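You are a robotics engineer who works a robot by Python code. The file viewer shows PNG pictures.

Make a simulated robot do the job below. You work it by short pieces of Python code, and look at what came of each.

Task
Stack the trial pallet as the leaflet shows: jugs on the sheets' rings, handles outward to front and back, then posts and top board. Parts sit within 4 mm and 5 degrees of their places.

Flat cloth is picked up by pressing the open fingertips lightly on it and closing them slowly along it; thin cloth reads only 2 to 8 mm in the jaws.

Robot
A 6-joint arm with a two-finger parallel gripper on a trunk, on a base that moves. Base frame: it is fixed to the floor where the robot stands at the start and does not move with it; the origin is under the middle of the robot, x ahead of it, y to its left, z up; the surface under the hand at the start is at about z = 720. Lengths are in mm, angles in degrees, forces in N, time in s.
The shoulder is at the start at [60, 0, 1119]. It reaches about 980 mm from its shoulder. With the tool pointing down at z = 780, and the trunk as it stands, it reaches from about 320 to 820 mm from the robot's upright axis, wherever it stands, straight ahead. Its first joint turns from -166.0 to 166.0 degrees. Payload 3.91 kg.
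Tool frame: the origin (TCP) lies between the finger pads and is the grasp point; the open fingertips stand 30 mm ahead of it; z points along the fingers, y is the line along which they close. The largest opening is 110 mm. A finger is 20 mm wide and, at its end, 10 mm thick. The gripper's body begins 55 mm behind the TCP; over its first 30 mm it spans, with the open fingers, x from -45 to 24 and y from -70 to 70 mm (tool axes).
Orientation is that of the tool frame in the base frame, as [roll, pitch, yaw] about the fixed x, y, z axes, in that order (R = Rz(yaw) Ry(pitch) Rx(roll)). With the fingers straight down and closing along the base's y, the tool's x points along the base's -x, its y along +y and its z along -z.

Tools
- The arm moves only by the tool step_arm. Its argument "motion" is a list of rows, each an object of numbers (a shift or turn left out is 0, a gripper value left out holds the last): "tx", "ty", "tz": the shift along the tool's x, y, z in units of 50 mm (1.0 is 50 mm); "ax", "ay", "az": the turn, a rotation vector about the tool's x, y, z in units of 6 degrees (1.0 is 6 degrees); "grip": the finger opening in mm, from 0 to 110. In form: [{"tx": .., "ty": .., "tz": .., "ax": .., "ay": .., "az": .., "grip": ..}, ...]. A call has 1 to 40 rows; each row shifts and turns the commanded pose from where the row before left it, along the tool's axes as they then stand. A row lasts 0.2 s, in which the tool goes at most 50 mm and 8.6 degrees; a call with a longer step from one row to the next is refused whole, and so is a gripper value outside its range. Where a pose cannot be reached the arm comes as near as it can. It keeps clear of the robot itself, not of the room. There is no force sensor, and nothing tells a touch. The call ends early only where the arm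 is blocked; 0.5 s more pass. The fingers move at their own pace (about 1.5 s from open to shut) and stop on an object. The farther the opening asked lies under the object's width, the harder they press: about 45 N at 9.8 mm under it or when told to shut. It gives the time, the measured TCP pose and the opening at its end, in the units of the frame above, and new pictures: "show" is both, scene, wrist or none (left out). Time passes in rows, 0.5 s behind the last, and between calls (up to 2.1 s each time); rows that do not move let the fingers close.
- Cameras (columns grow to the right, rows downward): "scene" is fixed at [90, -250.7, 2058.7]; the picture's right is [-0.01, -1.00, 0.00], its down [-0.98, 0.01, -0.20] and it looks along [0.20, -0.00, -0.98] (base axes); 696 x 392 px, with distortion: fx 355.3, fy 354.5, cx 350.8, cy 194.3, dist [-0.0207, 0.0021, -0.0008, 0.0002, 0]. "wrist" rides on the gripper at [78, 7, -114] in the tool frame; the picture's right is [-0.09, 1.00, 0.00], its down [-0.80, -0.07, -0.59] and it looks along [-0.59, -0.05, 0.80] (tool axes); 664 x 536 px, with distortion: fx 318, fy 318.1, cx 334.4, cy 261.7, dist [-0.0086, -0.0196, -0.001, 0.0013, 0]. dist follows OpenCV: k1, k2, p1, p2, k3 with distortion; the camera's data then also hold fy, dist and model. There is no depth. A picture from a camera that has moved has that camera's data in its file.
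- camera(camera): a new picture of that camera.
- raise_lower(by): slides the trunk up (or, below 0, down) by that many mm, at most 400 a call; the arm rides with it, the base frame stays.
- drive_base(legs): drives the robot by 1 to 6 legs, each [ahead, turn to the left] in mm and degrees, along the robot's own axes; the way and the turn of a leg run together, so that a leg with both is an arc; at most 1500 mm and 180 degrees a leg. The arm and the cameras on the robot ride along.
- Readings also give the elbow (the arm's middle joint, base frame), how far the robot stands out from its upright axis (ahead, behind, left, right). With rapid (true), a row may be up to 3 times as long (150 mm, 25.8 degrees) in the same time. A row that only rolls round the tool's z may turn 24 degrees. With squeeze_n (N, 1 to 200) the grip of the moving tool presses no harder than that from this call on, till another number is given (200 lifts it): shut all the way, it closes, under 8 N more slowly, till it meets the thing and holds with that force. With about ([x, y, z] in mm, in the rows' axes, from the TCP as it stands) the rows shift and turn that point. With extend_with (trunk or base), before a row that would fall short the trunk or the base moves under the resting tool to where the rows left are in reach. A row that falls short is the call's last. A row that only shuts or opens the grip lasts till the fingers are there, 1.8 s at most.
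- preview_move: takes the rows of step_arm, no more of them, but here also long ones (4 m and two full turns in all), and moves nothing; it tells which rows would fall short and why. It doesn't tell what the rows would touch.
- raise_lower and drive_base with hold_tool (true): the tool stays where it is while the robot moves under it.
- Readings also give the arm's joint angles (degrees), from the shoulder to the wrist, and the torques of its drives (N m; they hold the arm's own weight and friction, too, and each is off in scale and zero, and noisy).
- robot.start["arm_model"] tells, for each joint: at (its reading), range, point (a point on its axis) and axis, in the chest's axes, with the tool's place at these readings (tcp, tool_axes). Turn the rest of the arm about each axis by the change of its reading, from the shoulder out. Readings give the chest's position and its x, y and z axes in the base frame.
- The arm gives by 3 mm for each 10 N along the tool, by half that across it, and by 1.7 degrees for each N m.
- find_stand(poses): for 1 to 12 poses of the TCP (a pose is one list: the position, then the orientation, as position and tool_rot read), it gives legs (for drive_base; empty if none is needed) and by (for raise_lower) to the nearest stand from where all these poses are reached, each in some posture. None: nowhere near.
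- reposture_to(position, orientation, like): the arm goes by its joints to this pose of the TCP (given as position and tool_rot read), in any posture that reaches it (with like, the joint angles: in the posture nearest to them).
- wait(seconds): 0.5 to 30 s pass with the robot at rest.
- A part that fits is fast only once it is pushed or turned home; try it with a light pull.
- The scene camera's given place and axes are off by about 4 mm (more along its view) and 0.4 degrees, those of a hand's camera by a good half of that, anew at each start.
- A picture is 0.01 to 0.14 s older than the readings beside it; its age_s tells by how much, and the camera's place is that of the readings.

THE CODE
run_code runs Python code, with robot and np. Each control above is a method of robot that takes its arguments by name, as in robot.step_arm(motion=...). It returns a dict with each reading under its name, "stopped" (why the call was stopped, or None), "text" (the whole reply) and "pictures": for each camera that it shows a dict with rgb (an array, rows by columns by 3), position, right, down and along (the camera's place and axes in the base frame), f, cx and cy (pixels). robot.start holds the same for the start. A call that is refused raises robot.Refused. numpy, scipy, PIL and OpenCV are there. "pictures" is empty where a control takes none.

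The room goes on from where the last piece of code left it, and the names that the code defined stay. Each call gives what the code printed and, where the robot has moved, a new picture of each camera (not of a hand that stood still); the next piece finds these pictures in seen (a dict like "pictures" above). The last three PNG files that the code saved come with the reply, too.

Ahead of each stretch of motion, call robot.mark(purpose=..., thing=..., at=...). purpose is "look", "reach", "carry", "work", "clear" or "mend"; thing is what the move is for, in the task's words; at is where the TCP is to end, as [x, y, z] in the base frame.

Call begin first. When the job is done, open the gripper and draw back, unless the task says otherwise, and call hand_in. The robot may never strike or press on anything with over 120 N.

Request:
begin()

```text
The code runs in /workdir/runs/start0.
time_s: 0.0
position: [497.2, 34.1, 1192.7]
tool_rot: [179.9, 0.0, -180.0]
grip_width: 109.9
joint angles: [-4.5, 6.8, 0.0, 106.9, 0.0, 66.3, 4.5]
joint torques: [0.11, -12.72, 0.13, -8.73, 0.04, -0.03, -0.12]
elbow: [143.9, 6.1, 1511.2]
trunk travel left (down, up): [-544.0, 66.0]
robot x, y, heading: [0.1, -1.4, 0.0]
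stands out: [543.0, 260.0, 263.0, 263.0]
chest position: [-0.4, 0.3, 1118.8]
chest axes: [[1.0, 0.0, -0.0001], [0.0, 1.0, 0.0], [0.0001, 0.0, 1.0]]
at 0 s; pictures: scene, wrist
```

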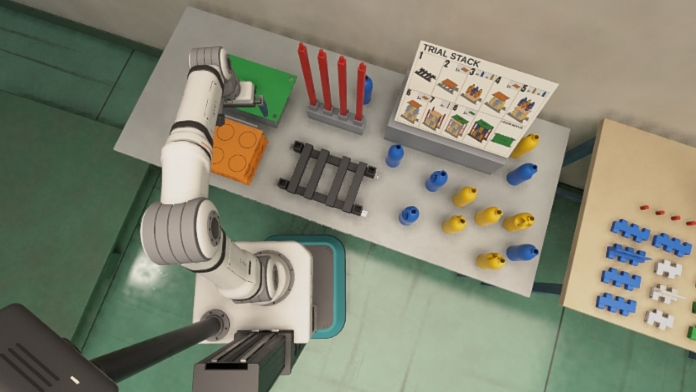

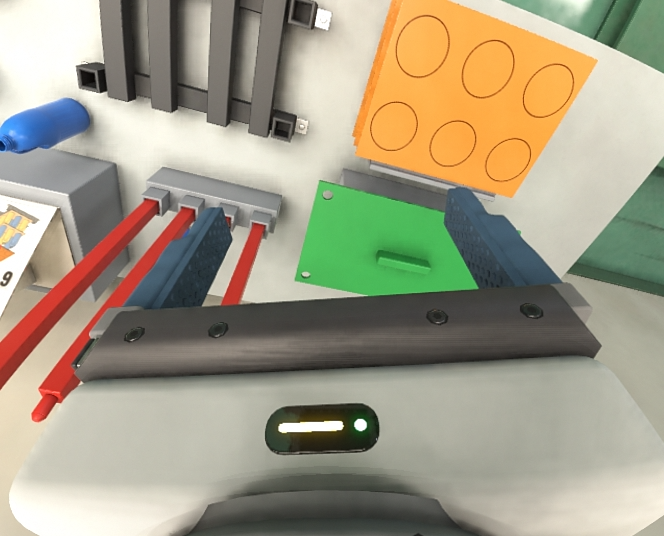

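```python
from PIL import Image
import cv2
s=robot.start
print({k:v for k,v in s.items() if k not in('pictures',)})
for k,p in s['pictures'].items():
    print(k,{a:b for a,b in p.items() if a!='rgb'})
im=s['pictures']['scene']['rgb']
def crop(im,x0,y0,x1,y1,z,name):
    c=cv2.resize(np.ascontiguousarray(im[y0:y1,x0:x1]),None,fx=z,fy=z,interpolation=cv2.INTER_CUBIC)
    Image.fromarray(c).save(name)
crop(im,380,30,570,180,7,'a.png')
crop(im,370,120,570,300,6,'b.png')
crop(im,190,30,390,230,6,'c.png')
```

```text
{'stopped': None, 'text': 'time_s: 0.0\nposition: [497.2, 34.1, 1192.7]\ntool_rot: [179.9, 0.0, -180.0]\ngrip_width: 109.9\njoint angles: [-4.5, 6.8, 0.0, 106.9, 0.0, 66.3, 4.5]\njoint torques: [0.11, -12.72, 0.13, -8.73, 0.04, -0.03, -0.12]\nelbow: [143.9, 6.1, 1511.2]\ntrunk travel left (down, up): [-544.0, 66.0]\nrobot x, y, heading: [0.1, -1.4, 0.0]\nstands out: [543.0, 260.0, 263.0, 263.0]\nchest position: [-0.4, 0.3, 1118.8]\nchest axes: [[1.0, 0.0, -0.0001], [0.0, 1.0, 0.0], [0.0001, 0.0, 1.0]]', 'time_s': 0.0, 'position': [497.2, 34.1, 1192.7], 'tool_rot': [179.9, 0.0, -180.0], 'grip_width': 109.9, 'joint angles': [-4.5, 6.8, 0.0, 106.9, 0.0, 66.3, 4.5], 'joint torques': [0.11, -12.72, 0.13, -8.73, 0.04, -0.03, -0.12], 'elbow': [143.9, 6.1, 1511.2], 'trunk travel left (down, up)': [-544.0, 66.0], 'robot x, y, heading': [0.1, -1.4, 0.0], 'stands out': [543.0, 260.0, 263.0, 263.0], 'chest position': [-0.4, 0.3, 1118.8], 'chest axes': [[1.0, 0.0, -0.0001], [0.0, 1.0, 0.0], [0.0001, 0.0, 1.0]], 'arm_model': {'at': [-4.46, 6.84, 0.0, 106.88, 0.0, 66.28, 4.46], 'range': [[-164.0, 164.0], [-84.0, 118.0], [0.0, 0.0], [2.0, 147.0], [-164.0, 164.0], [-115.0, 115.0], [-172.0, 172.0]], 'point': [[59.9, 0.0, -159.8], [59.9, 0.0, 0.2], [74.1, 1.1, 119.3], [144.8, 6.6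, 392.8], [268.0, 16.2, 379.8], [497.7, 34.1, 278.6], [497.7, 34.1, 208.6]], 'axis': [[0.0001, 0.0, -1.0], [-0.0778, 0.997, 0.0], [0.0, 0.0, 0.0], [-0.0778, 0.997, 0.0], [0.9128, 0.0713, -0.4022], [-0.0779, 0.997, 0.0], [0.0001, 0.0, -1.0]], 'slides': [False, False, False, False, False, False, False], 'tcp': [497.7, 34.1, 73.6], 'tool_axes': [[-1.0, -0.0001, -0.0001], [-0.0001, 1.0, 0.0], [0.0001, 0.0, -1.0]]}}
scene {'position': array([  90. , -250.7, 2058.7]), 'right': array([-0.0104, -0.9999,  0.    ]), 'down': array([-0.9796,  0.0102, -0.2005]), 'along': array([ 0.2005, -0.0021, -0.9797]), 'f': 355.3, 'cx': 350.8, 'cy': 194.3, 'fy': 354.5, 'dist': array([-0.0207,  0.0021, -0.0008,  0.0002,  0.    ]), 'model': 'radial', 'age_s': 0.099}
wrist {'position': array([ 419.9,   42.2, 1306.9]), 'right': array([ 8.700e-02,  9.962e-01, -9.000e-04]), 'down': array([ 0.8003, -0.0693,  0.5954]), 'along': array([ 0.5931, -0.0525, -0.8033]), 'f': 318.0, 'cx': 334.4, 'cy': 261.7, 'fy': 318.1, 'dist': array([-0.0086, -0.0196, -0.001 ,  0.0013,  0.    ]), 'model': 'radial', 'age_s': 0.048}
at 0 s; pictures: a.png, b.png, c.png
```

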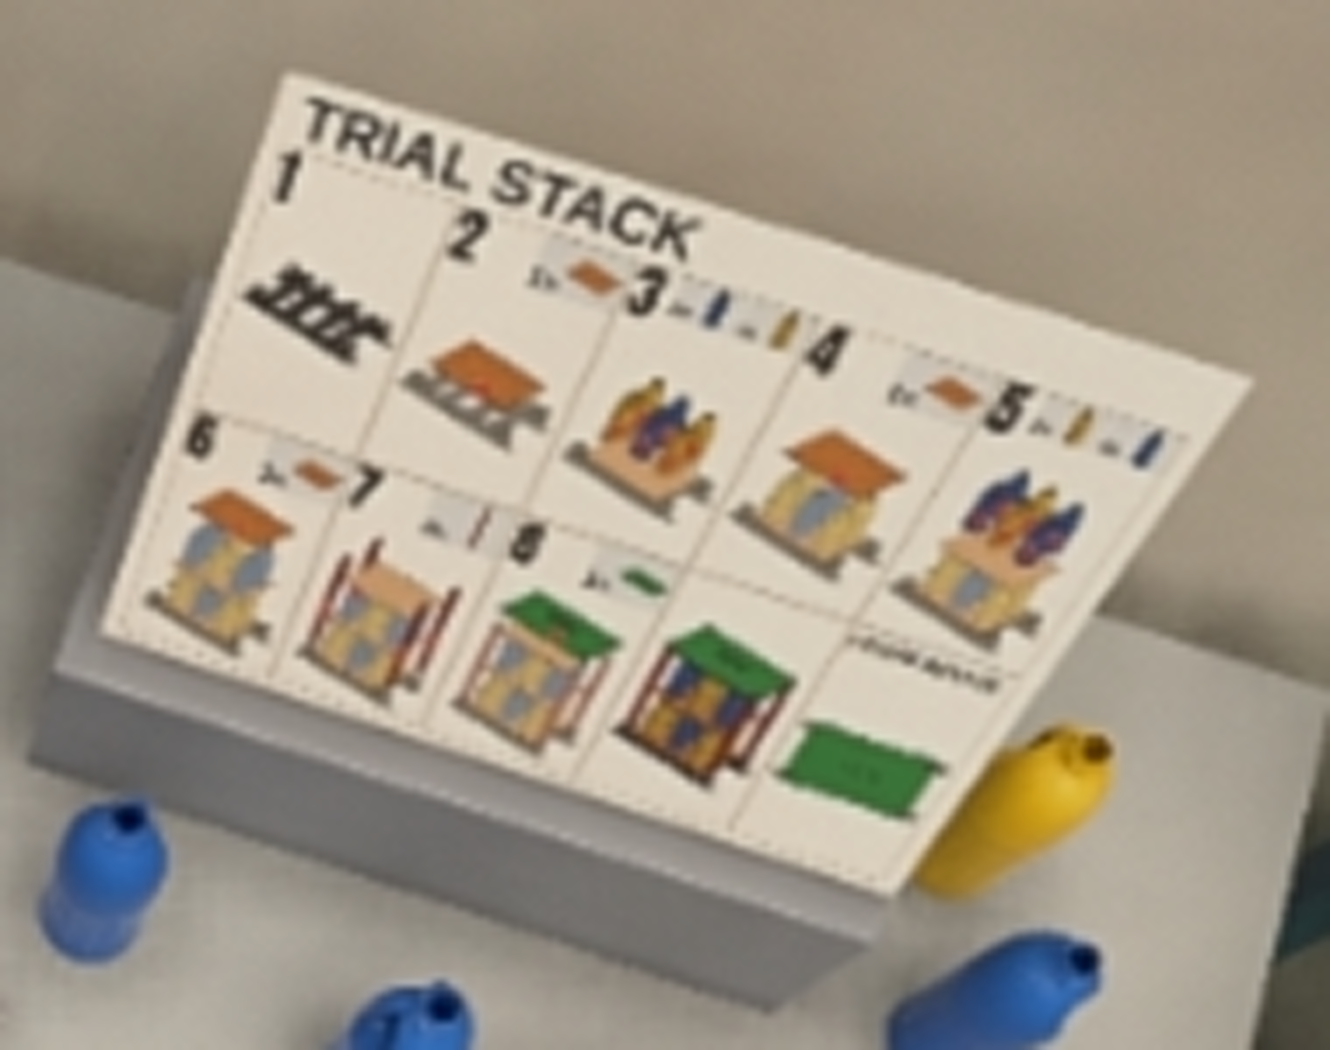

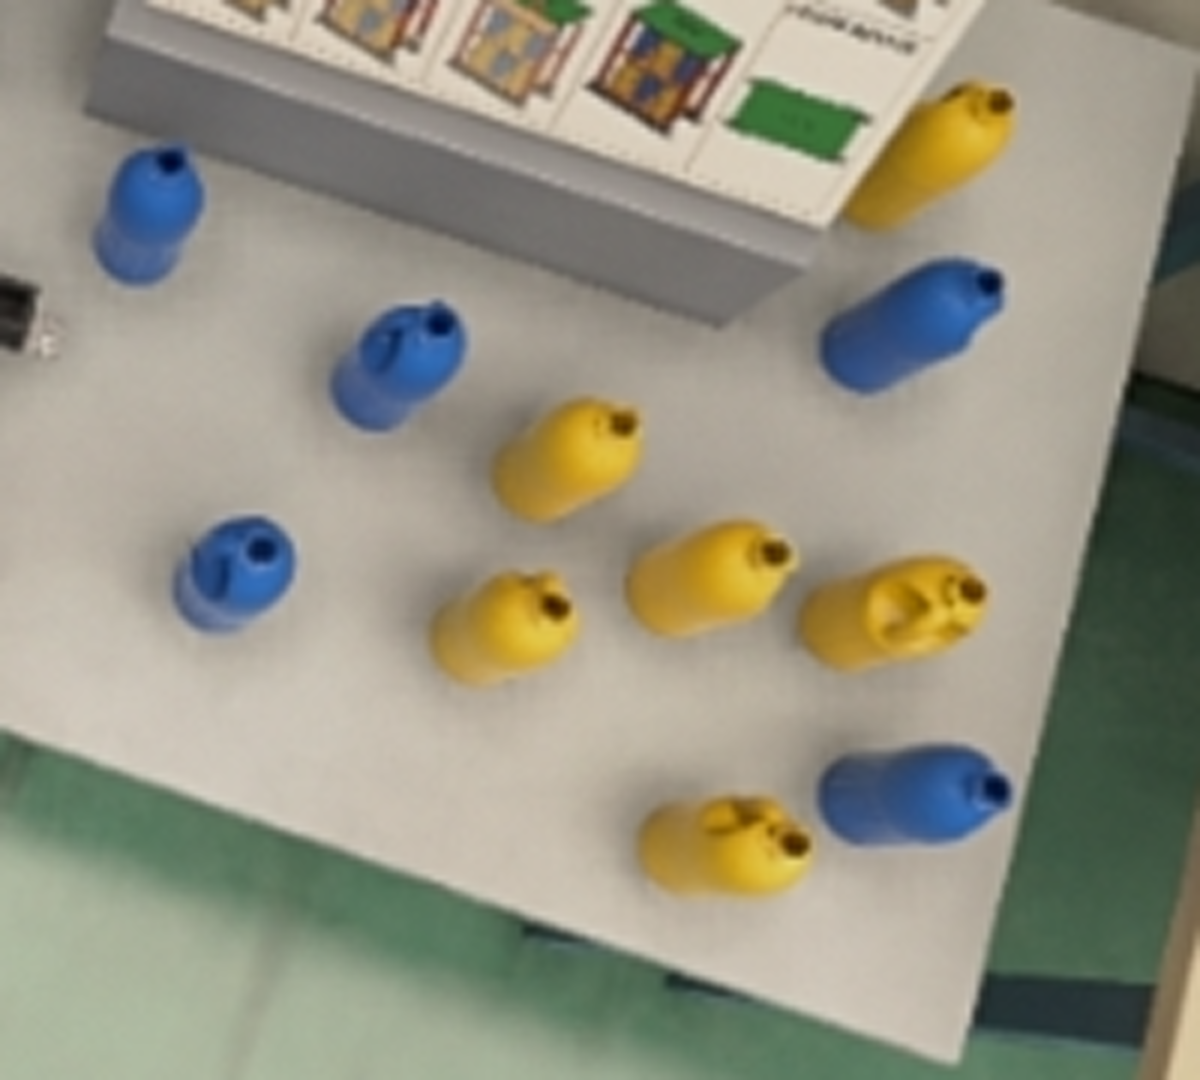

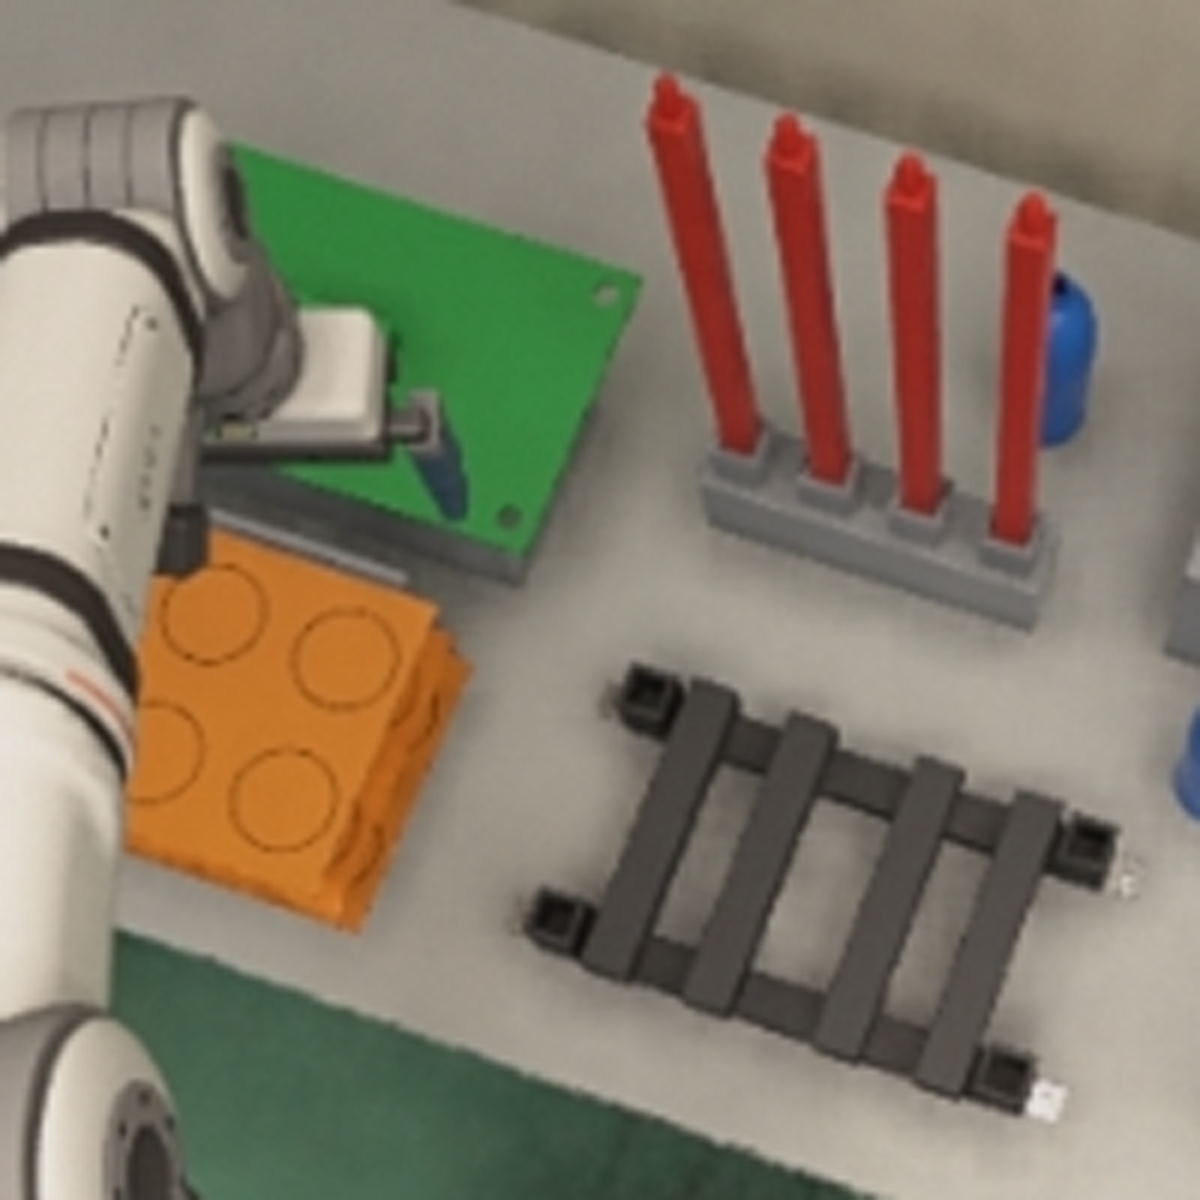

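```python
import time
def avgpic(cam,n=6):
    acc=None
    for i in range(n):
        r=robot.camera(camera=cam)
        p=r['pictures'][cam]
        acc=p['rgb'].astype(float) if acc is None else acc+p['rgb']
    p=dict(p); p['rgb']=(acc/n).round().astype(np.uint8)
    return p
S0=avgpic('scene',8); W0=avgpic('wrist',4)
def crop(im,x0,y0,x1,y1,z,name,grid=0):
    if isinstance(im,dict): im=im['rgb']
    x0=max(0,int(x0));y0=max(0,int(y0));x1=min(im.shape[1],int(x1));y1=min(im.shape[0],int(y1))
    c=cv2.resize(np.ascontiguousarray(im[y0:y1,x0:x1]),None,fx=z,fy=z,interpolation=cv2.INTER_CUBIC)
    if grid:
        for x in range((x0//grid+1)*grid,x1,grid):
            X=int((x-x0+0.5)*z); cv2.line(c,(X,0),(X,8),(255,0,255),1); cv2.putText(c,str(x),(X-12,20),0,0.4,(255,0,255),1)
        for y in range((y0//grid+1)*grid,y1,grid):
            Y=int((y-y0+0.5)*z); cv2.line(c,(0,Y),(8,Y),(255,0,255),1); cv2.putText(c,str(y),(10,Y+4),0,0.4,(255,0,255),1)
    Image.fromarray(c).save(name)
    return c
crop(W0,330,0,630,310,4,'a.png',20)
crop(W0,60,0,350,310,4,'b.png',20)
crop(S0,100,0,600,320,2.6,'c.png',20)
```

```text
at 0 s; pictures: a.png, b.png, c.png
```

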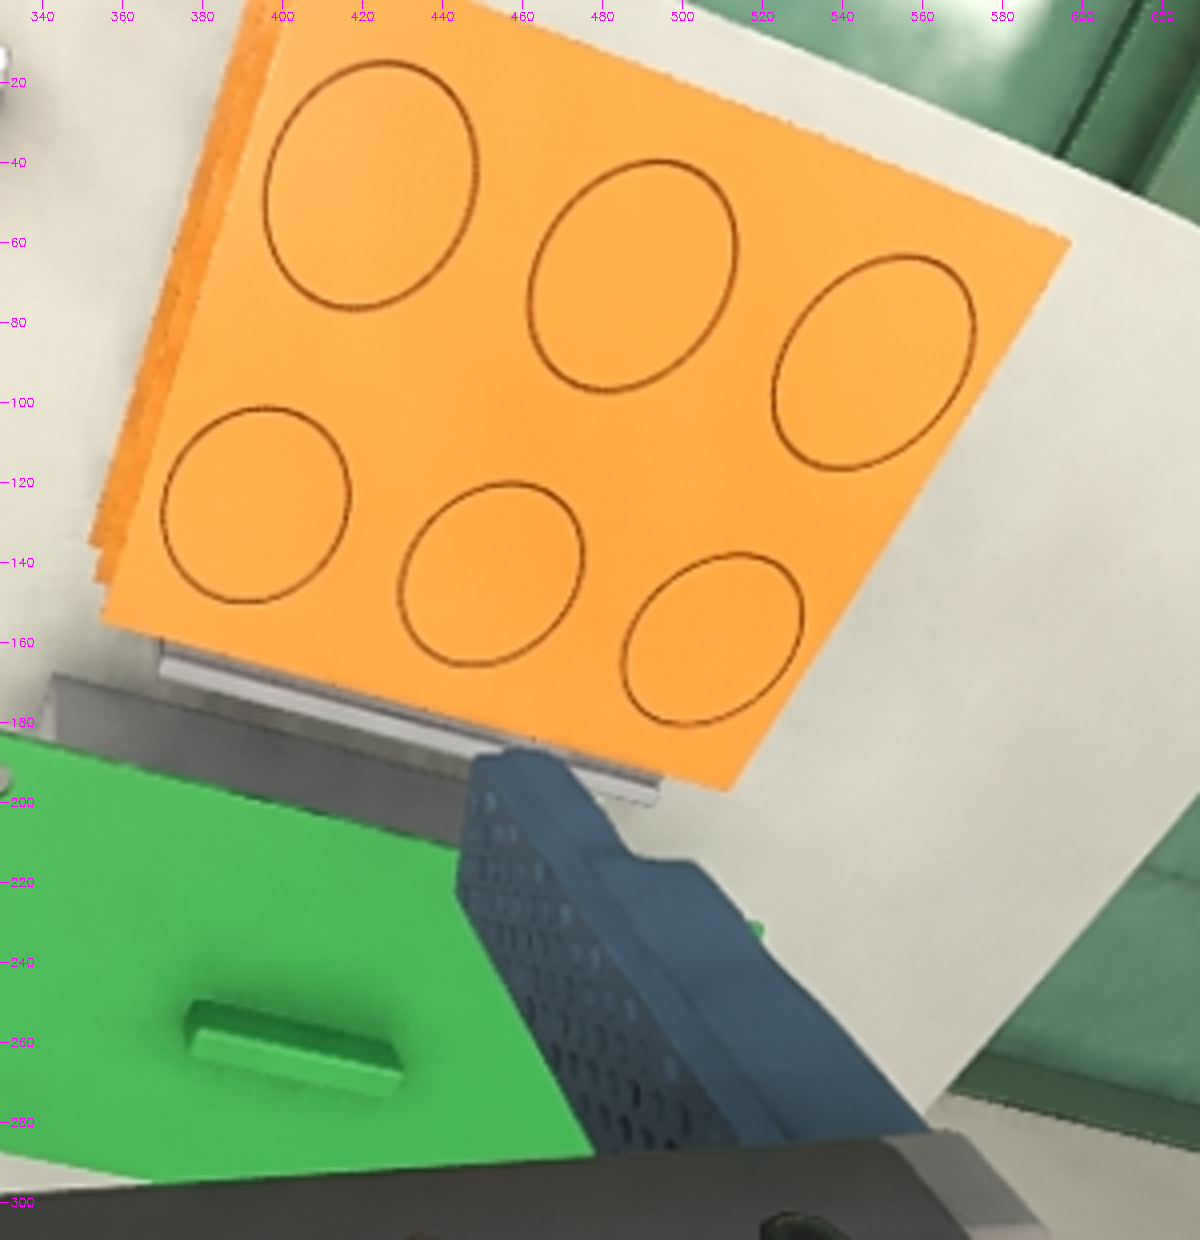

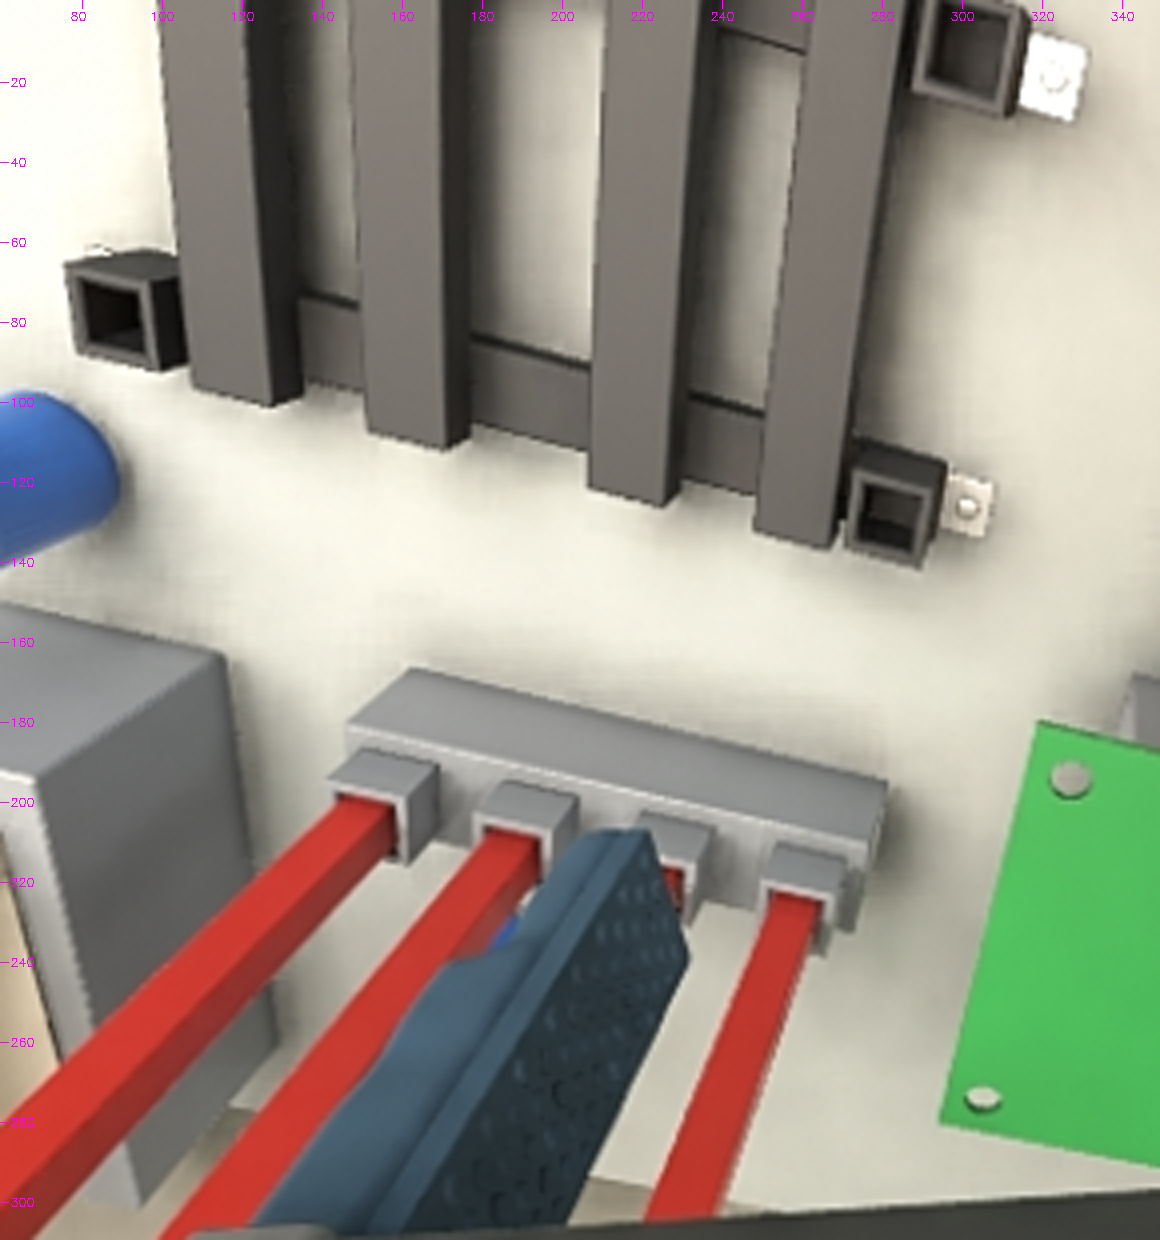

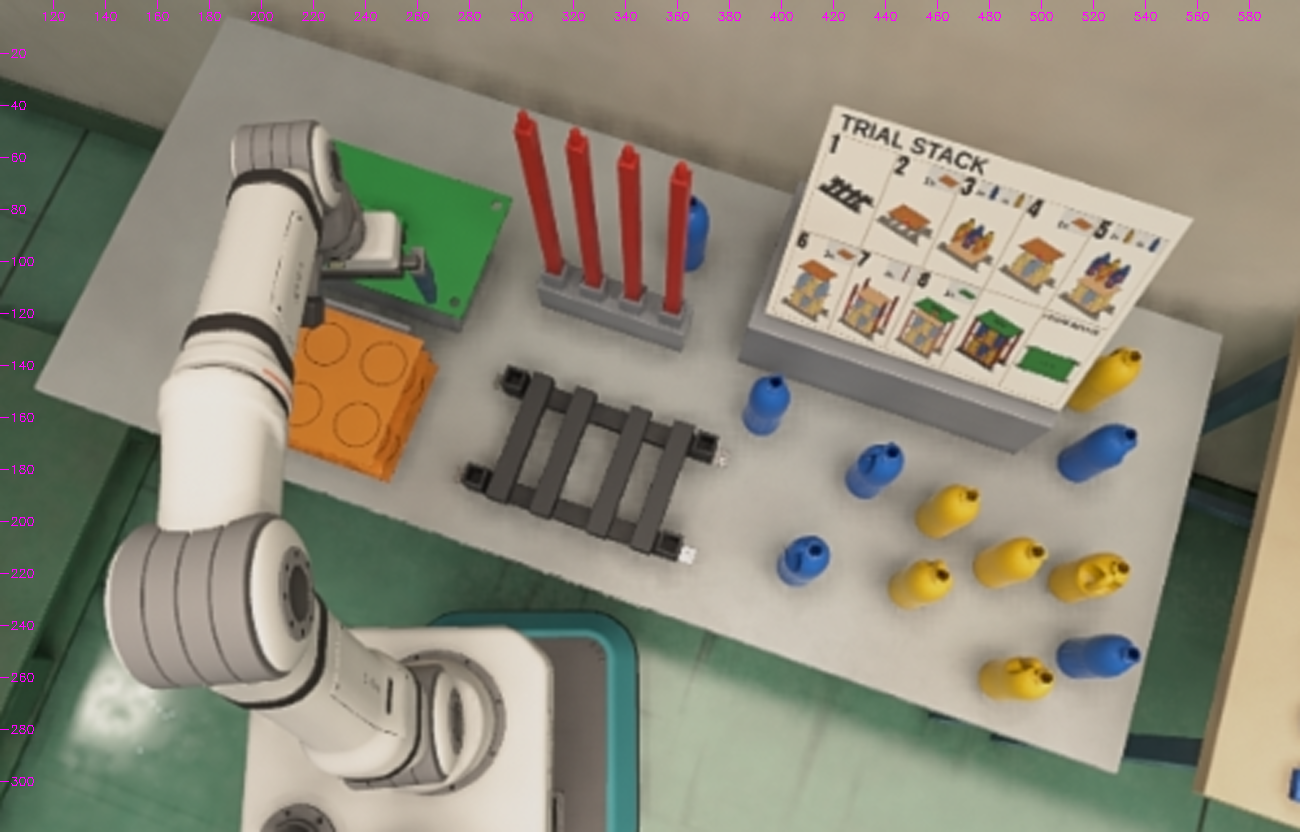

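```python
from scipy.spatial.transform import Rotation as Rot
from scipy.optimize import least_squares
np.set_printoptions(precision=2,suppress=True,linewidth=150)
def camR(p):
    M=np.array([p['right'],p['down'],p['along']],float)
    u,_,vt=np.linalg.svd(M); return u@vt
def Kof(p): return np.array([[p['f'],0,p['cx']],[0,p['fy'],p['cy']],[0,0,1.]])
def proj(p,X):
    X=np.asarray(X,float); sh=X.shape[:-1]
    c=(X.reshape(-1,3)-p['position'])@camR(p).T
    x=c[:,0]/c[:,2]; y=c[:,1]/c[:,2]; k1,k2,p1,p2,k3=p['dist']; r2=np.minimum(x*x+y*y,4.0)
    f=1+k1*r2+k2*r2*r2+k3*r2**3
    xd=x*f+2*p1*x*y+p2*(r2+2*x*x); yd=y*f+p1*(r2+2*y*y)+2*p2*x*y
    o=np.stack([p['f']*xd+p['cx'],p['fy']*yd+p['cy']],-1)
    o[c[:,2]<=1]=-1e4
    return o.reshape(sh+(2,))
def ray(p,uv):
    uv=np.asarray(uv,float).reshape(-1,1,2)
    n=cv2.undistortPointsIter(uv,Kof(p),np.array(p['dist'],float),None,None,(3,50,1e-9)).reshape(-1,2)
    d=np.c_[n,np.ones(len(n))]@camR(p); return d/np.linalg.norm(d,axis=1)[:,None]
def onz(p,uv,z):
    d=ray(p,uv); t=(z-p['position'][2])/d[:,2]; return (p['position']+d*t[:,None]).squeeze()
def tri(obs):
    A=np.zeros((3,3));b=np.zeros(3)
    for p,uv in obs:
        d=ray(p,uv)[0]; M=np.eye(3)-np.outer(d,d); A+=M;b+=M@p['position']
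    X=np.linalg.solve(A,b)
    return X,[np.round(proj(p,X)-uv,1) for p,uv in obs]
print('socket BL',tri([(S0,(297.8,145.3)),(W0,(281.5,128))]))
print('socket BR',tri([(S0,(371.5,170)),(W0,(87,78))]))
print('socket FL',tri([(S0,(282.5,182)),(W0,(300,12))]))
print('ring BR',tri([(S0,(247.2,139.2)),(W0,(393.5,126))]))
print('ring FR',tri([(S0,(236.8,162.8)),(W0,(422,45))]))
print('ring BM',tri([(S0,(225.3,131.7)),(W0,(452,143))]))
print('sheet BR',tri([(S0,(262.3,130.5)),(W0,(354.3,154.5))]))
print('sheet low BR',tri([(S0,(268.3,140.5)),(W0,(351.3,135))]))
print('board hole FR',tri([(S0,(274.4,115.6)),(W0,(327,194.3))]))
print('board hole BR',tri([(S0,(290.5,78.5)),(W0,(305,274))]))
print('post4 tip',tri([(S0,(362,62)),(W0,(0,0))]))
print('post1 tip',tri([(S0,(300.5,42.5)),(W0,(0,0))]))
print('post3 tip',tri([(S0,(341.5,55.5)),(W0,(36,419))]))
print('screw BL',tri([(S0,(291.3,146.8)),(W0,(301.3,126.3))]))
print('screw FL',tri([(S0,(275.5,183)),(W0,(323,18.5))]))
print('rack corner',tri([(S0,(307.5,116.5)),(W0,(281.3,195))]))
print('rack corner R',tri([(S0,(361.7,134.5)),(W0,(162,166.5))]))
for n,uv in dict(FL=(113,148),BL=(187,5),BR=(569,129),FR=(529,297)).items(): print(n,onz(S0,uv,720))
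```

```text
socket BL (array([543.05, -53.88, 776.44]), [array([-0.1,  0.4]), array([-0.2,  1. ])])
socket BR (array([ 443.37, -331.31,  775.38]), [array([-0.1,  0.4]), array([-0.,  1.])])
socket FL (array([398.99,  -1.94, 786.39]), [array([-0.1,  0.1]), array([-0.2,  0.3])])
ring BR (array([525.45, 104.32, 894.99]), [array([-0.3,  0.4]), array([-0.9,  1.2])])
ring FR (array([442.92, 135.19, 892.6 ]), [array([ 0.1, -0. ]), array([ 0.3, -0.2])])
ring BM (array([534.  , 161.62, 948.24]), [array([-0.1,  0. ]), array([-0.2,  0.1])])
sheet BR (array([560.47,  55.52, 884.05]), [array([-0.2,  0.6]), array([-0.4,  1.6])])
sheet low BR (array([559.36,  55.67, 789.59]), [array([-0.1,  0.2]), array([-0.2,  0.6])])
board hole FR (array([615.4 ,  14.31, 883.07]), [array([0.1, 0.9]), array([0.2, 2.1])])
board hole BR (array([765.02, -38.65, 873.78]), [array([0.4, 0.7]), array([0.8, 1.4])])
post4 tip (array([ 484.27, -189.28, 1213.4 ]), [array([-36.8,  47.9]), array([-99.7, 283.7])])
post1 tip (array([ 495.17,  -70.94, 1308.91]), [array([-29.7,  45.6]), array([-107.6,  550.1])])
post3 tip (array([ 658.4 , -231.75, 1180.8 ]), [array([0.3, 0.6]), array([1. , 1.7])])
screw BL (array([548.35, -24.98, 748.86]), [array([-0. ,  0.1]), array([-0. ,  0.1])])
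screw FL (array([405.67,  28.54, 753.26]), [array([ 0.6, -0.5]), array([ 1.3, -1.8])])
rack corner (array([676.71, -84.29, 734.33]), [array([0. , 0.8]), array([0.2, 1.6])])
rack corner R (array([ 602.26, -298.96,  726.63]), [array([-0.1,  0.6]), array([0.1, 1.3])])
FL [562.26 693.32 720.  ]
BL [1215.62  452.4   720.  ]
BR [  623.45 -1135.24   720.  ]
FR [ -27.14 -900.73  720.  ]
at 0 s; pictures: none, as the robot has not moved
```

```python
TH=np.radians(-20.3)
def setT(th):
    global TH,U,V,Z,RT
    TH=th;U=np.array([np.cos(th),np.sin(th),0]);V=np.array([-np.sin(th),np.cos(th),0]);Z=np.array([0,0,1.]);RT=np.c_[U,V,Z]
setT(TH)
def T2B(p): return np.asarray(p,float)@RT.T
def B2T(p): return np.asarray(p,float)@RT
def ortho(p,z,u0,u1,v0,v1,sc,name=None,grid=50):
    # picture: up = +u, left = +v
    us=u1-(np.arange(int((u1-u0)*sc))+.5)/sc; vs=v1-(np.arange(int((v1-v0)*sc))+.5)/sc
    UU,VV=np.meshgrid(us,vs,indexing='ij')
    uv=proj(p,T2B(np.stack([UU,VV,np.full_like(UU,z)],-1))).astype(np.float32)
    o=cv2.remap(p['rgb'],uv[...,0],uv[...,1],cv2.INTER_CUBIC)
    if name:
        c=o.copy()
        if grid:
            for u in np.arange(np.ceil(u0/grid)*grid,u1,grid):
                Y=int((u1-u)*sc); cv2.line(c,(0,Y),(10,Y),(255,0,255),1); cv2.putText(c,'%d'%u,(12,Y+4),0,0.4,(255,0,255),1)
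                for v in np.arange(np.ceil(v0/grid)*grid,v1,grid): cv2.circle(c,(int((v1-v)*sc),Y),1,(255,0,255),-1)
            for v in np.arange(np.ceil(v0/grid)*grid,v1,grid):
                X=int((v1-v)*sc); cv2.line(c,(X,0),(X,10),(255,0,255),1); cv2.putText(c,'%d'%v,(X-14,22),0,0.4,(255,0,255),1)
        Image.fromarray(c).save(name)
    return o
ortho(S0,720,-300,1100,-1000,900,0.75,'a.png',100)
ortho(W0,770,300,800,-250,550,1.7,'b.png',50)
ortho(S0,770,300,800,-250,550,1.7,'c.png',50)
jb=dict(B0=((364.5,97.5),(366.3,76.8)),B1=((392.8,159.8),(398,146.3)),B2=((432.3,183.8),(442.8,173)),B3=((405.8,218),(413.2,211.2)),B4=((513.8,177.8),(534.3,167)),B5=((514,252.5),(535.2,251.3)),
 Y0=((515,150),(535.7,136.5)),Y1=((459.5,199),(473.4,190.2)),Y2=((481.5,218),(498.7,211.7)),Y3=((510.8,224),(531.2,218.2)),Y4=((448.8,226.5),(462,220.8)),Y5=((483.5,260.5),(502,260.3)))
for k,(b,t) in jb.items():
    B=onz(S0,b,720); d=ray(S0,t)[0]; tt=((B-S0['position'])[:2]@d[:2])/(d[:2]@d[:2]); X=S0['position']+tt*d
    print(k,B2T(B),B2T(X),B2T(onz(S0,t,875)))
```

```text
B0 [828.3  -27.98 720.  ] [828.42 -28.42 881.51] [832.06 -27.45 875.  ]
B1 [ 615.31 -220.04  720.  ] [ 615.32 -219.74  879.15] [ 616.89 -219.79  875.  ]
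B2 [ 574.86 -394.69  720.  ] [ 574.95 -394.51  881.1 ] [ 577.04 -395.49  875.  ]
B3 [ 413.04 -339.15  720.  ] [ 413.32 -338.65  885.49] [ 415.48 -339.86  875.  ]
B4 [ 705.31 -687.67  720.  ] [ 704.39 -688.68  877.22] [ 705.4  -689.59  875.  ]
B5 [ 425.21 -761.03  720.  ] [ 423.13 -761.97  875.61] [ 423.26 -762.26  875.  ]
Y0 [ 817.66 -663.79  720.  ] [ 815.51 -666.78  877.17] [ 816.69 -667.63  875.  ]
Y1 [ 552.65 -511.    720.  ] [ 552.84 -510.77  878.77] [ 554.06 -511.75  875.  ]
Y2 [ 509.98 -610.79  720.  ] [ 509.61 -611.1   880.33] [ 511.14 -612.94  875.  ]
Y3 [ 525.3  -722.37  720.  ] [ 526.08 -721.84  876.93] [ 526.66 -722.68  875.  ]
Y4 [ 436.91 -502.51  720.  ] [ 437.49 -502.    884.04] [ 439.53 -504.29  875.  ]
Y5 [ 358.44 -660.88  720.  ] [ 356.32 -661.73  884.62] [ 357.84 -665.48  875.  ]
at 0 s; pictures: a.png, b.png, c.png
```

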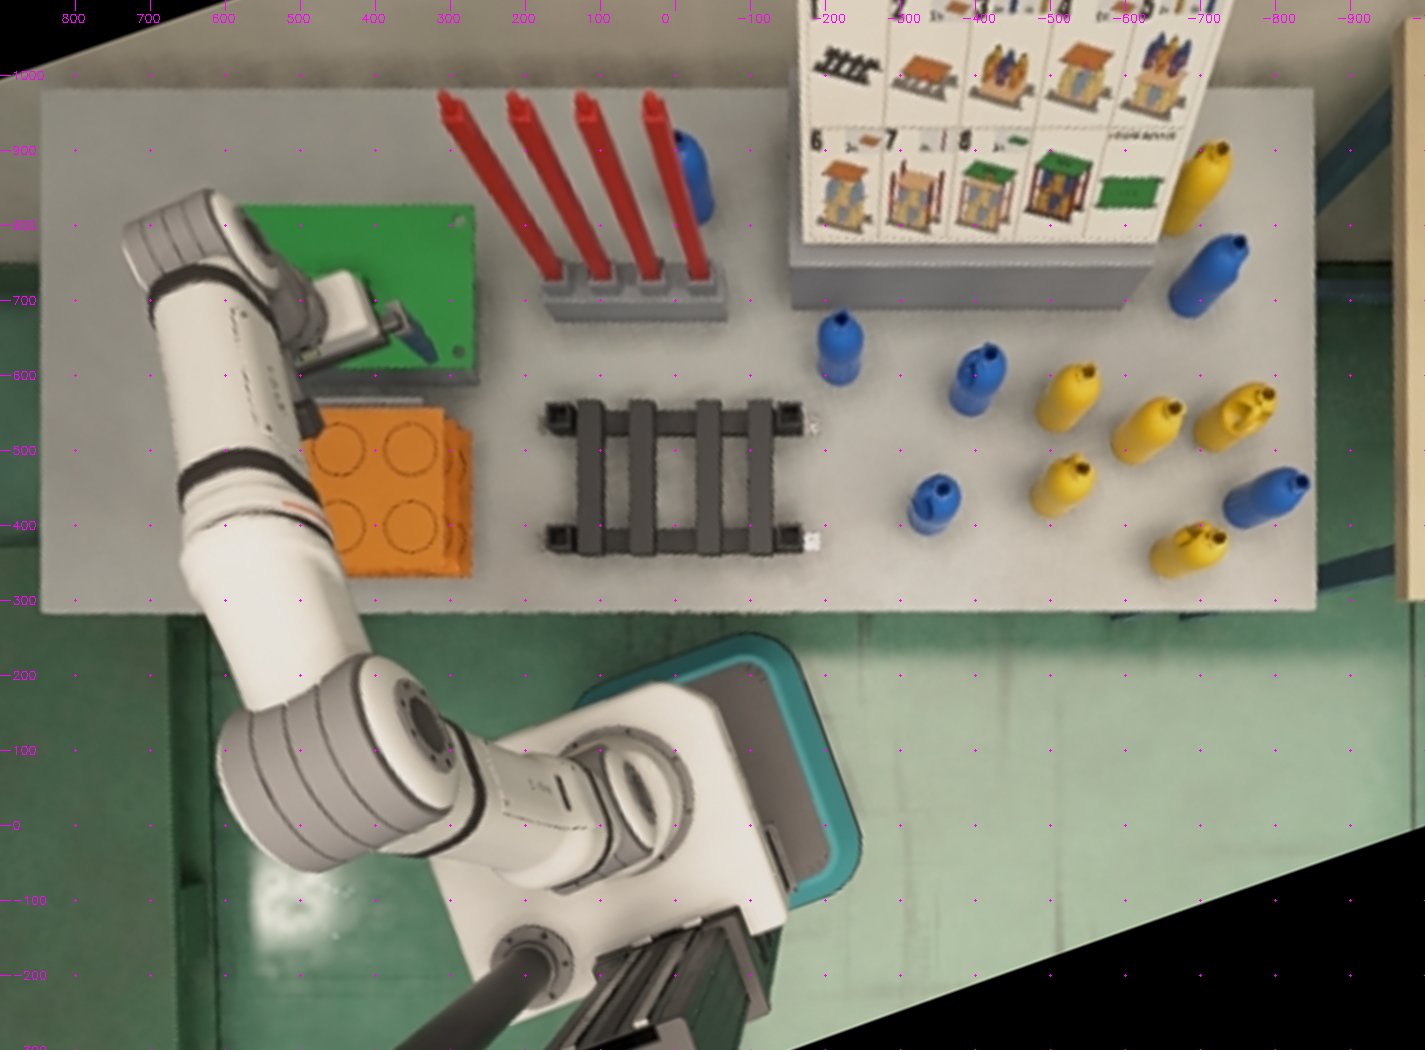

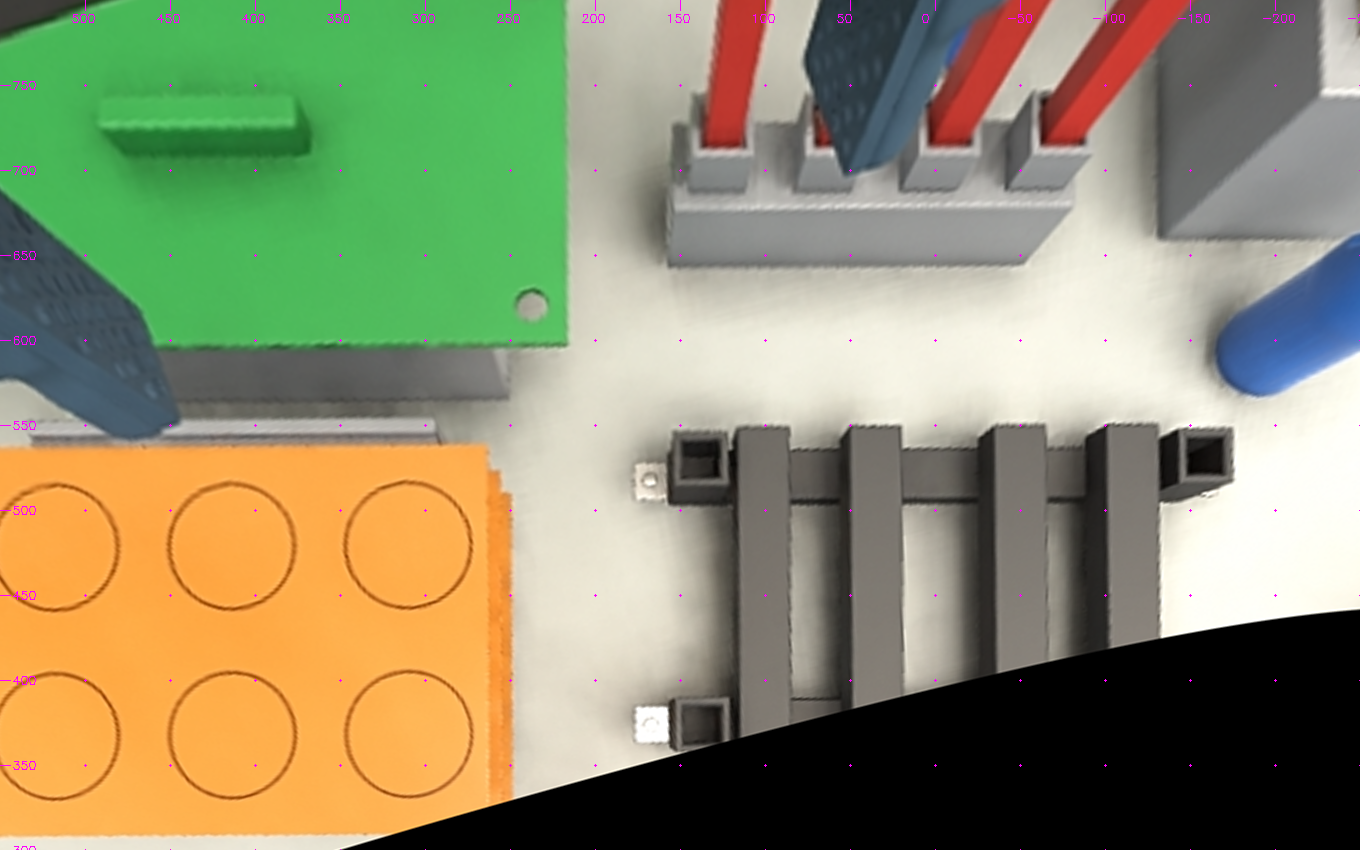

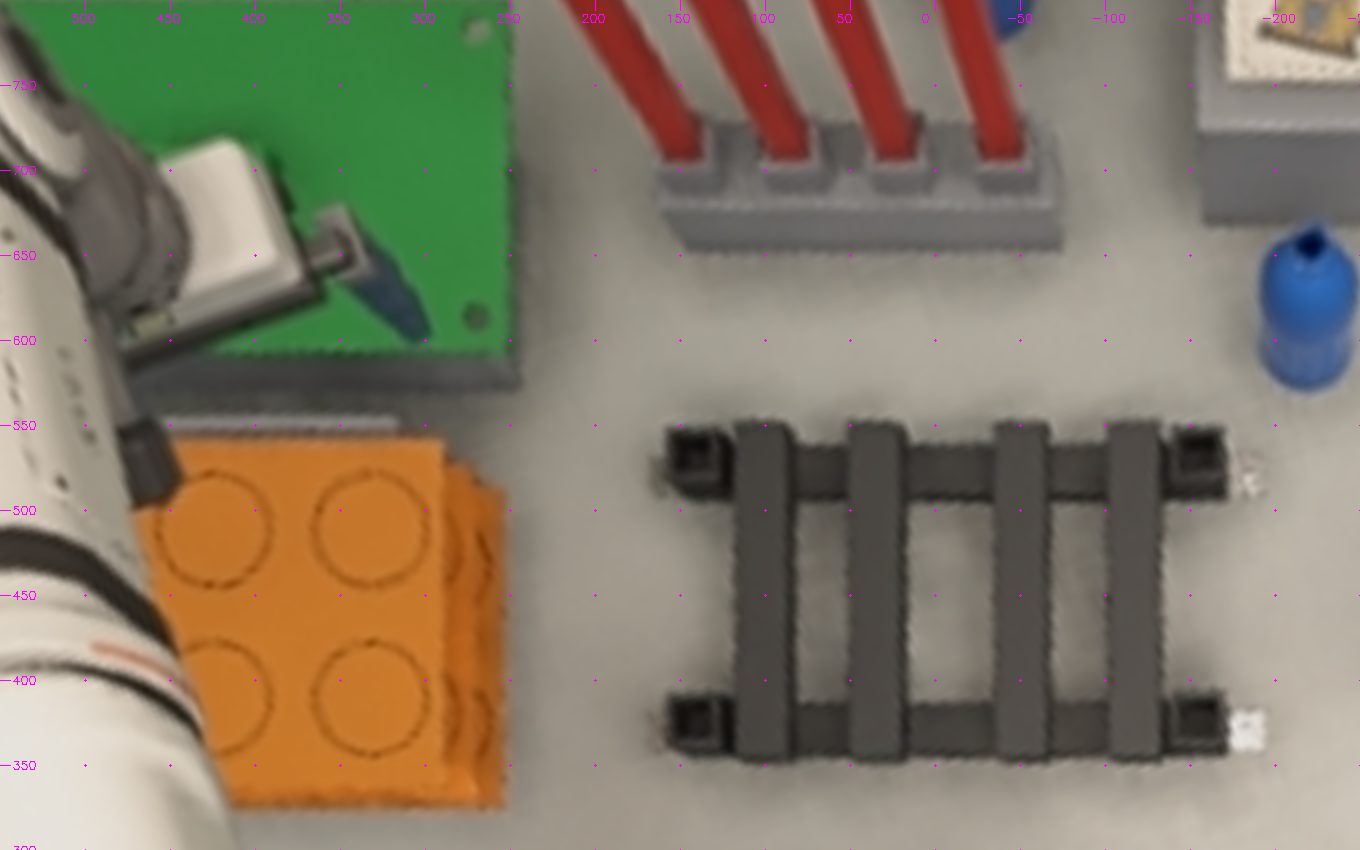

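```python
AM=robot.start['arm_model']
AT=np.array(AM['at']);PT=np.array(AM['point']);AX=np.array(AM['axis']);RNG=np.array(AM['range'])
JI=[0,1,3,4,5,6]
def fk(q,allp=False):
    R=np.eye(3);t=np.zeros(3);pts=[]
    for i in JI:
        pts.append(R@PT[i]+t)
        Ri=Rot.from_rotvec(AX[i]/np.linalg.norm(AX[i])*np.radians(q[i]-AT[i])).as_matrix()
        t=t+R@(PT[i]-Ri@PT[i]);R=R@Ri
    p=R@np.array(AM['tcp'])+t;Rt=R@np.array(AM['tool_axes']).T
    return (p,Rt,pts) if allp else (p,Rt)
def ik(p,R,q0,chest):
    cp,cR=chest; pl=cR.T@(p-cp);Rl=cR.T@R
    def f(x):
        q=np.zeros(7);q[JI]=x;a,b=fk(q)
        return np.r_[a-pl,200*Rot.from_matrix(b@Rl.T).as_rotvec()]
    r=least_squares(f,np.array(q0,float)[JI],method='lm');q=np.zeros(7);q[JI]=r.x
    return q,np.linalg.norm(r.fun)
def chestT(u,v,h,z=1119):
    return T2B([u,v,z]),Rot.from_euler('z',h+np.degrees(TH),degrees=True).as_matrix()
def Rxz(x,z):
    z=np.array(z,float);z/=np.linalg.norm(z);x=np.array(x,float);x-=z*(x@z);x/=np.linalg.norm(x);return np.c_[x,np.cross(z,x),z]
def Rdown(a): # camera side points to table angle a
    a=np.radians(a);return Rxz(np.cos(a)*U+np.sin(a)*V,-Z)
from scipy.spatial.transform import Slerp
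def simpath(poses,q0,ch,n=8):
    q=np.array(q0,float)
    for (p0,R0),(p1,R1) in zip(poses[:-1],poses[1:]):
        sl=Slerp([0,1],Rot.from_matrix([R0,R1]))
        for s_ in np.linspace(0,1,n+1)[1:]:
            q,e=ik(p0+(p1-p0)*s_,sl(s_).as_matrix(),q,ch)
        print(B2T(p1),q.round(),round(e,1))
    return q
ch=chestT(56,-361,50)
q0=np.array(s['joint angles']);p,R=fk(q0);P0=(ch[0]+ch[1]@p,ch[1]@R)
print(B2T(P0[0]))
for sg in (1,-1):
    RH=Rxz(sg*V,U)
    print('cam side',sg)
    simpath([P0,(T2B([280,385,880]),RH),(T2B([350,385,880]),RH),(T2B([350,-8,900]),RH),(T2B([375,-8,775]),RH),(T2B([375,-8,935]),RH),(T2B([375,-8,1100]),RH),(T2B([440,-500,1000]),Rdown(180))],q0,ch)
```

```text
[ 349.41   42.17 1192.78]
cam side 1
[280. 385. 880.] [-42.  87.   0.  45. -89.  91. 222.] 0.0
[350. 385. 880.] [-36.  87.   0.  44. -93.  87. 222.] 0.0
[350.  -8. 900.] [-31.  63.   0. 132. -99.  92. 285.] 0.0
[375.  -8. 775.] [ -26.   82.    0.  117. -103.   94.  289.] 0.0
[375.  -8. 935.] [ -26.   57.    0.  135. -104.   93.  282.] 0.0
[ 375.   -8. 1100.] [ -26.   27.    0.  143. -104.   88.  260.] 0.0
[ 440. -500. 1000.] [  78.   17.    0.  129. -360.   34.  332.] 0.0
cam side -1
[280. 385. 880.] [-42.  87.   0.  45. -89.  91.  42.] 0.0
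[350. 385. 880.] [-36.  88.   0.  44. -93.  87.  42.] 0.0
[350.  -8. 900.] [-31.  63.   0. 132. -99.  92. 105.] 0.0
[375.  -8. 775.] [ -26.   82.    0.  117. -103.   94.  109.] 0.0
[375.  -8. 935.] [ -26.   57.    0.  135. -104.   93.  102.] 0.0
[ 375.   -8. 1100.] [ -26.   27.    0.  143. -104.   88.   80.] 0.0
[ 440. -500. 1000.] [ 78.  17.   0. 129.  -0.  34. -28.] 0.0
at 0 s; pictures: none, as the robot has not moved
```

```python
ST=dict(robot.start)
def upd(r,quiet=False):
    global ST
    ST=r
    if not quiet: show()
    return r
def pose(r=None):
    r=r or ST
    return np.array(r['position'],float),Rot.from_euler('xyz',r['tool_rot'],degrees=True).as_matrix()
def chest(r=None):
    r=r or ST
    return np.array(r['chest position'],float),np.array(r['chest axes'],float).T
def show():
    p,R=pose();b=ST['robot x, y, heading']
    print('t',ST['time_s'],'TCP_T',B2T(p),'z_T',np.round(B2T(R[:,2]),4).tolist(),'x_T',np.round(B2T(R[:,0]),4).tolist(),'grip',ST['grip_width'],'q',ST['joint angles'],'baseT',B2T([b[0],b[1],0])[:2],round(b[2]-np.degrees(TH),1),'chest z',ST['chest position'][2],'stopped',ST['stopped'])
robot.mark(purpose='reach',thing='sheet',at=T2B([349,42,1193]).tolist())
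r=upd(robot.drive_base(legs=[[0,78.5],[-365,0],[0,-48.8]]))
print(r['text'])
S1=avgpic('scene',8);W1=avgpic('wrist',4)
print({a:b for a,b in S1.items() if a!='rgb'})
```

```text
t 8.7 TCP_T [ 347.1    52.05 1192.1 ] z_T [0.0025, 0.0002, -1.0] x_T [-0.6334, -0.7738, -0.0017] grip 109.9 q [-4.4, 6.9, 0.0, 106.8, 0.0, 66.3, 4.4] baseT [  59.69 -352.17] 50.6 chest z 1118.6 stopped None
time_s: 8.7
position: [343.6, -71.6, 1192.1]
tool_rot: [-179.9, 0.1, -149.6]
grip_width: 109.9
joint angles: [-4.4, 6.9, 0.0, 106.8, 0.0, 66.3, 4.4]
joint torques: [0.14, -13.06, 0.23, -8.65, 0.07, -0.07, -0.15]
elbow: [53.6, -272.9, 1511.6]
trunk travel left (down, up): [-544.0, 66.0]
robot x, y, heading: [-66.2, -351.0, 30.3]
stands out: [543.0, 260.0, 263.0, 263.0]
chest position: [-68.7, -354.1, 1118.6]
chest axes: [[0.8625, 0.506, 0.0], [-0.506, 0.8625, 0.0003], [0.0001, -0.0003, 1.0]]
{'position': array([  90. , -250.7, 2058.7]), 'right': array([-0.01, -1.  ,  0.  ]), 'down': array([-0.98,  0.01, -0.2 ]), 'along': array([ 0.2 , -0.  , -0.98]), 'f': 355.3, 'cx': 350.8, 'cy': 194.3, 'fy': 354.5, 'dist': array([-0.02,  0.  , -0.  ,  0.  ,  0.  ]), 'model': 'radial', 'age_s': 0.101}
at 9 s; pictures: scene, wrist
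```

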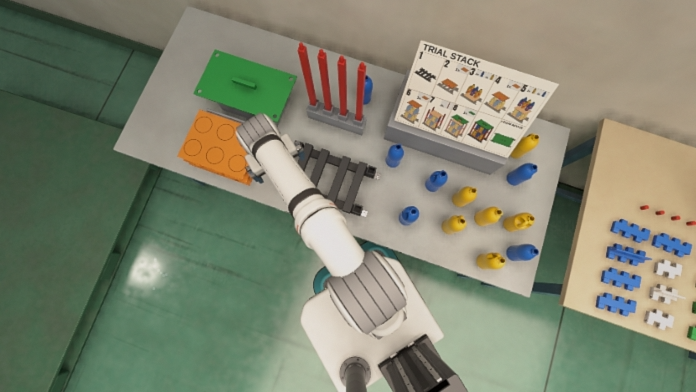

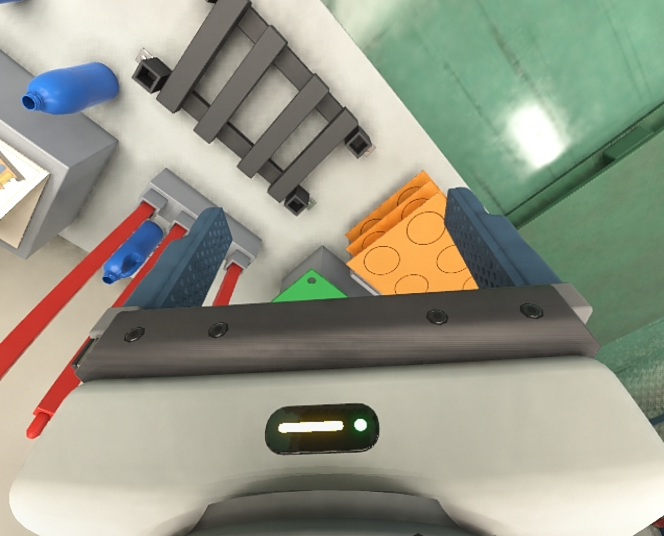

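```python
print({a:b for a,b in W1.items() if a!='rgb'})
crop(W1,120,0,390,230,5,'a.png',10)
crop(W1,270,150,500,310,6,'b.png',10)
crop(W1,0,40,260,300,5,'c.png',10)
```

```text
{'position': array([ 273.4, -104.6, 1308.4]), 'right': array([-0.43,  0.9 , -0.  ]), 'down': array([0.73, 0.34, 0.59]), 'along': array([ 0.54,  0.26, -0.8 ]), 'f': 318.0, 'cx': 334.4, 'cy': 261.7, 'fy': 318.1, 'dist': array([-0.01, -0.02, -0.  ,  0.  ,  0.  ]), 'model': 'radial', 'age_s': 0.05}
at 9 s; pictures: a.png, b.png, c.png
```

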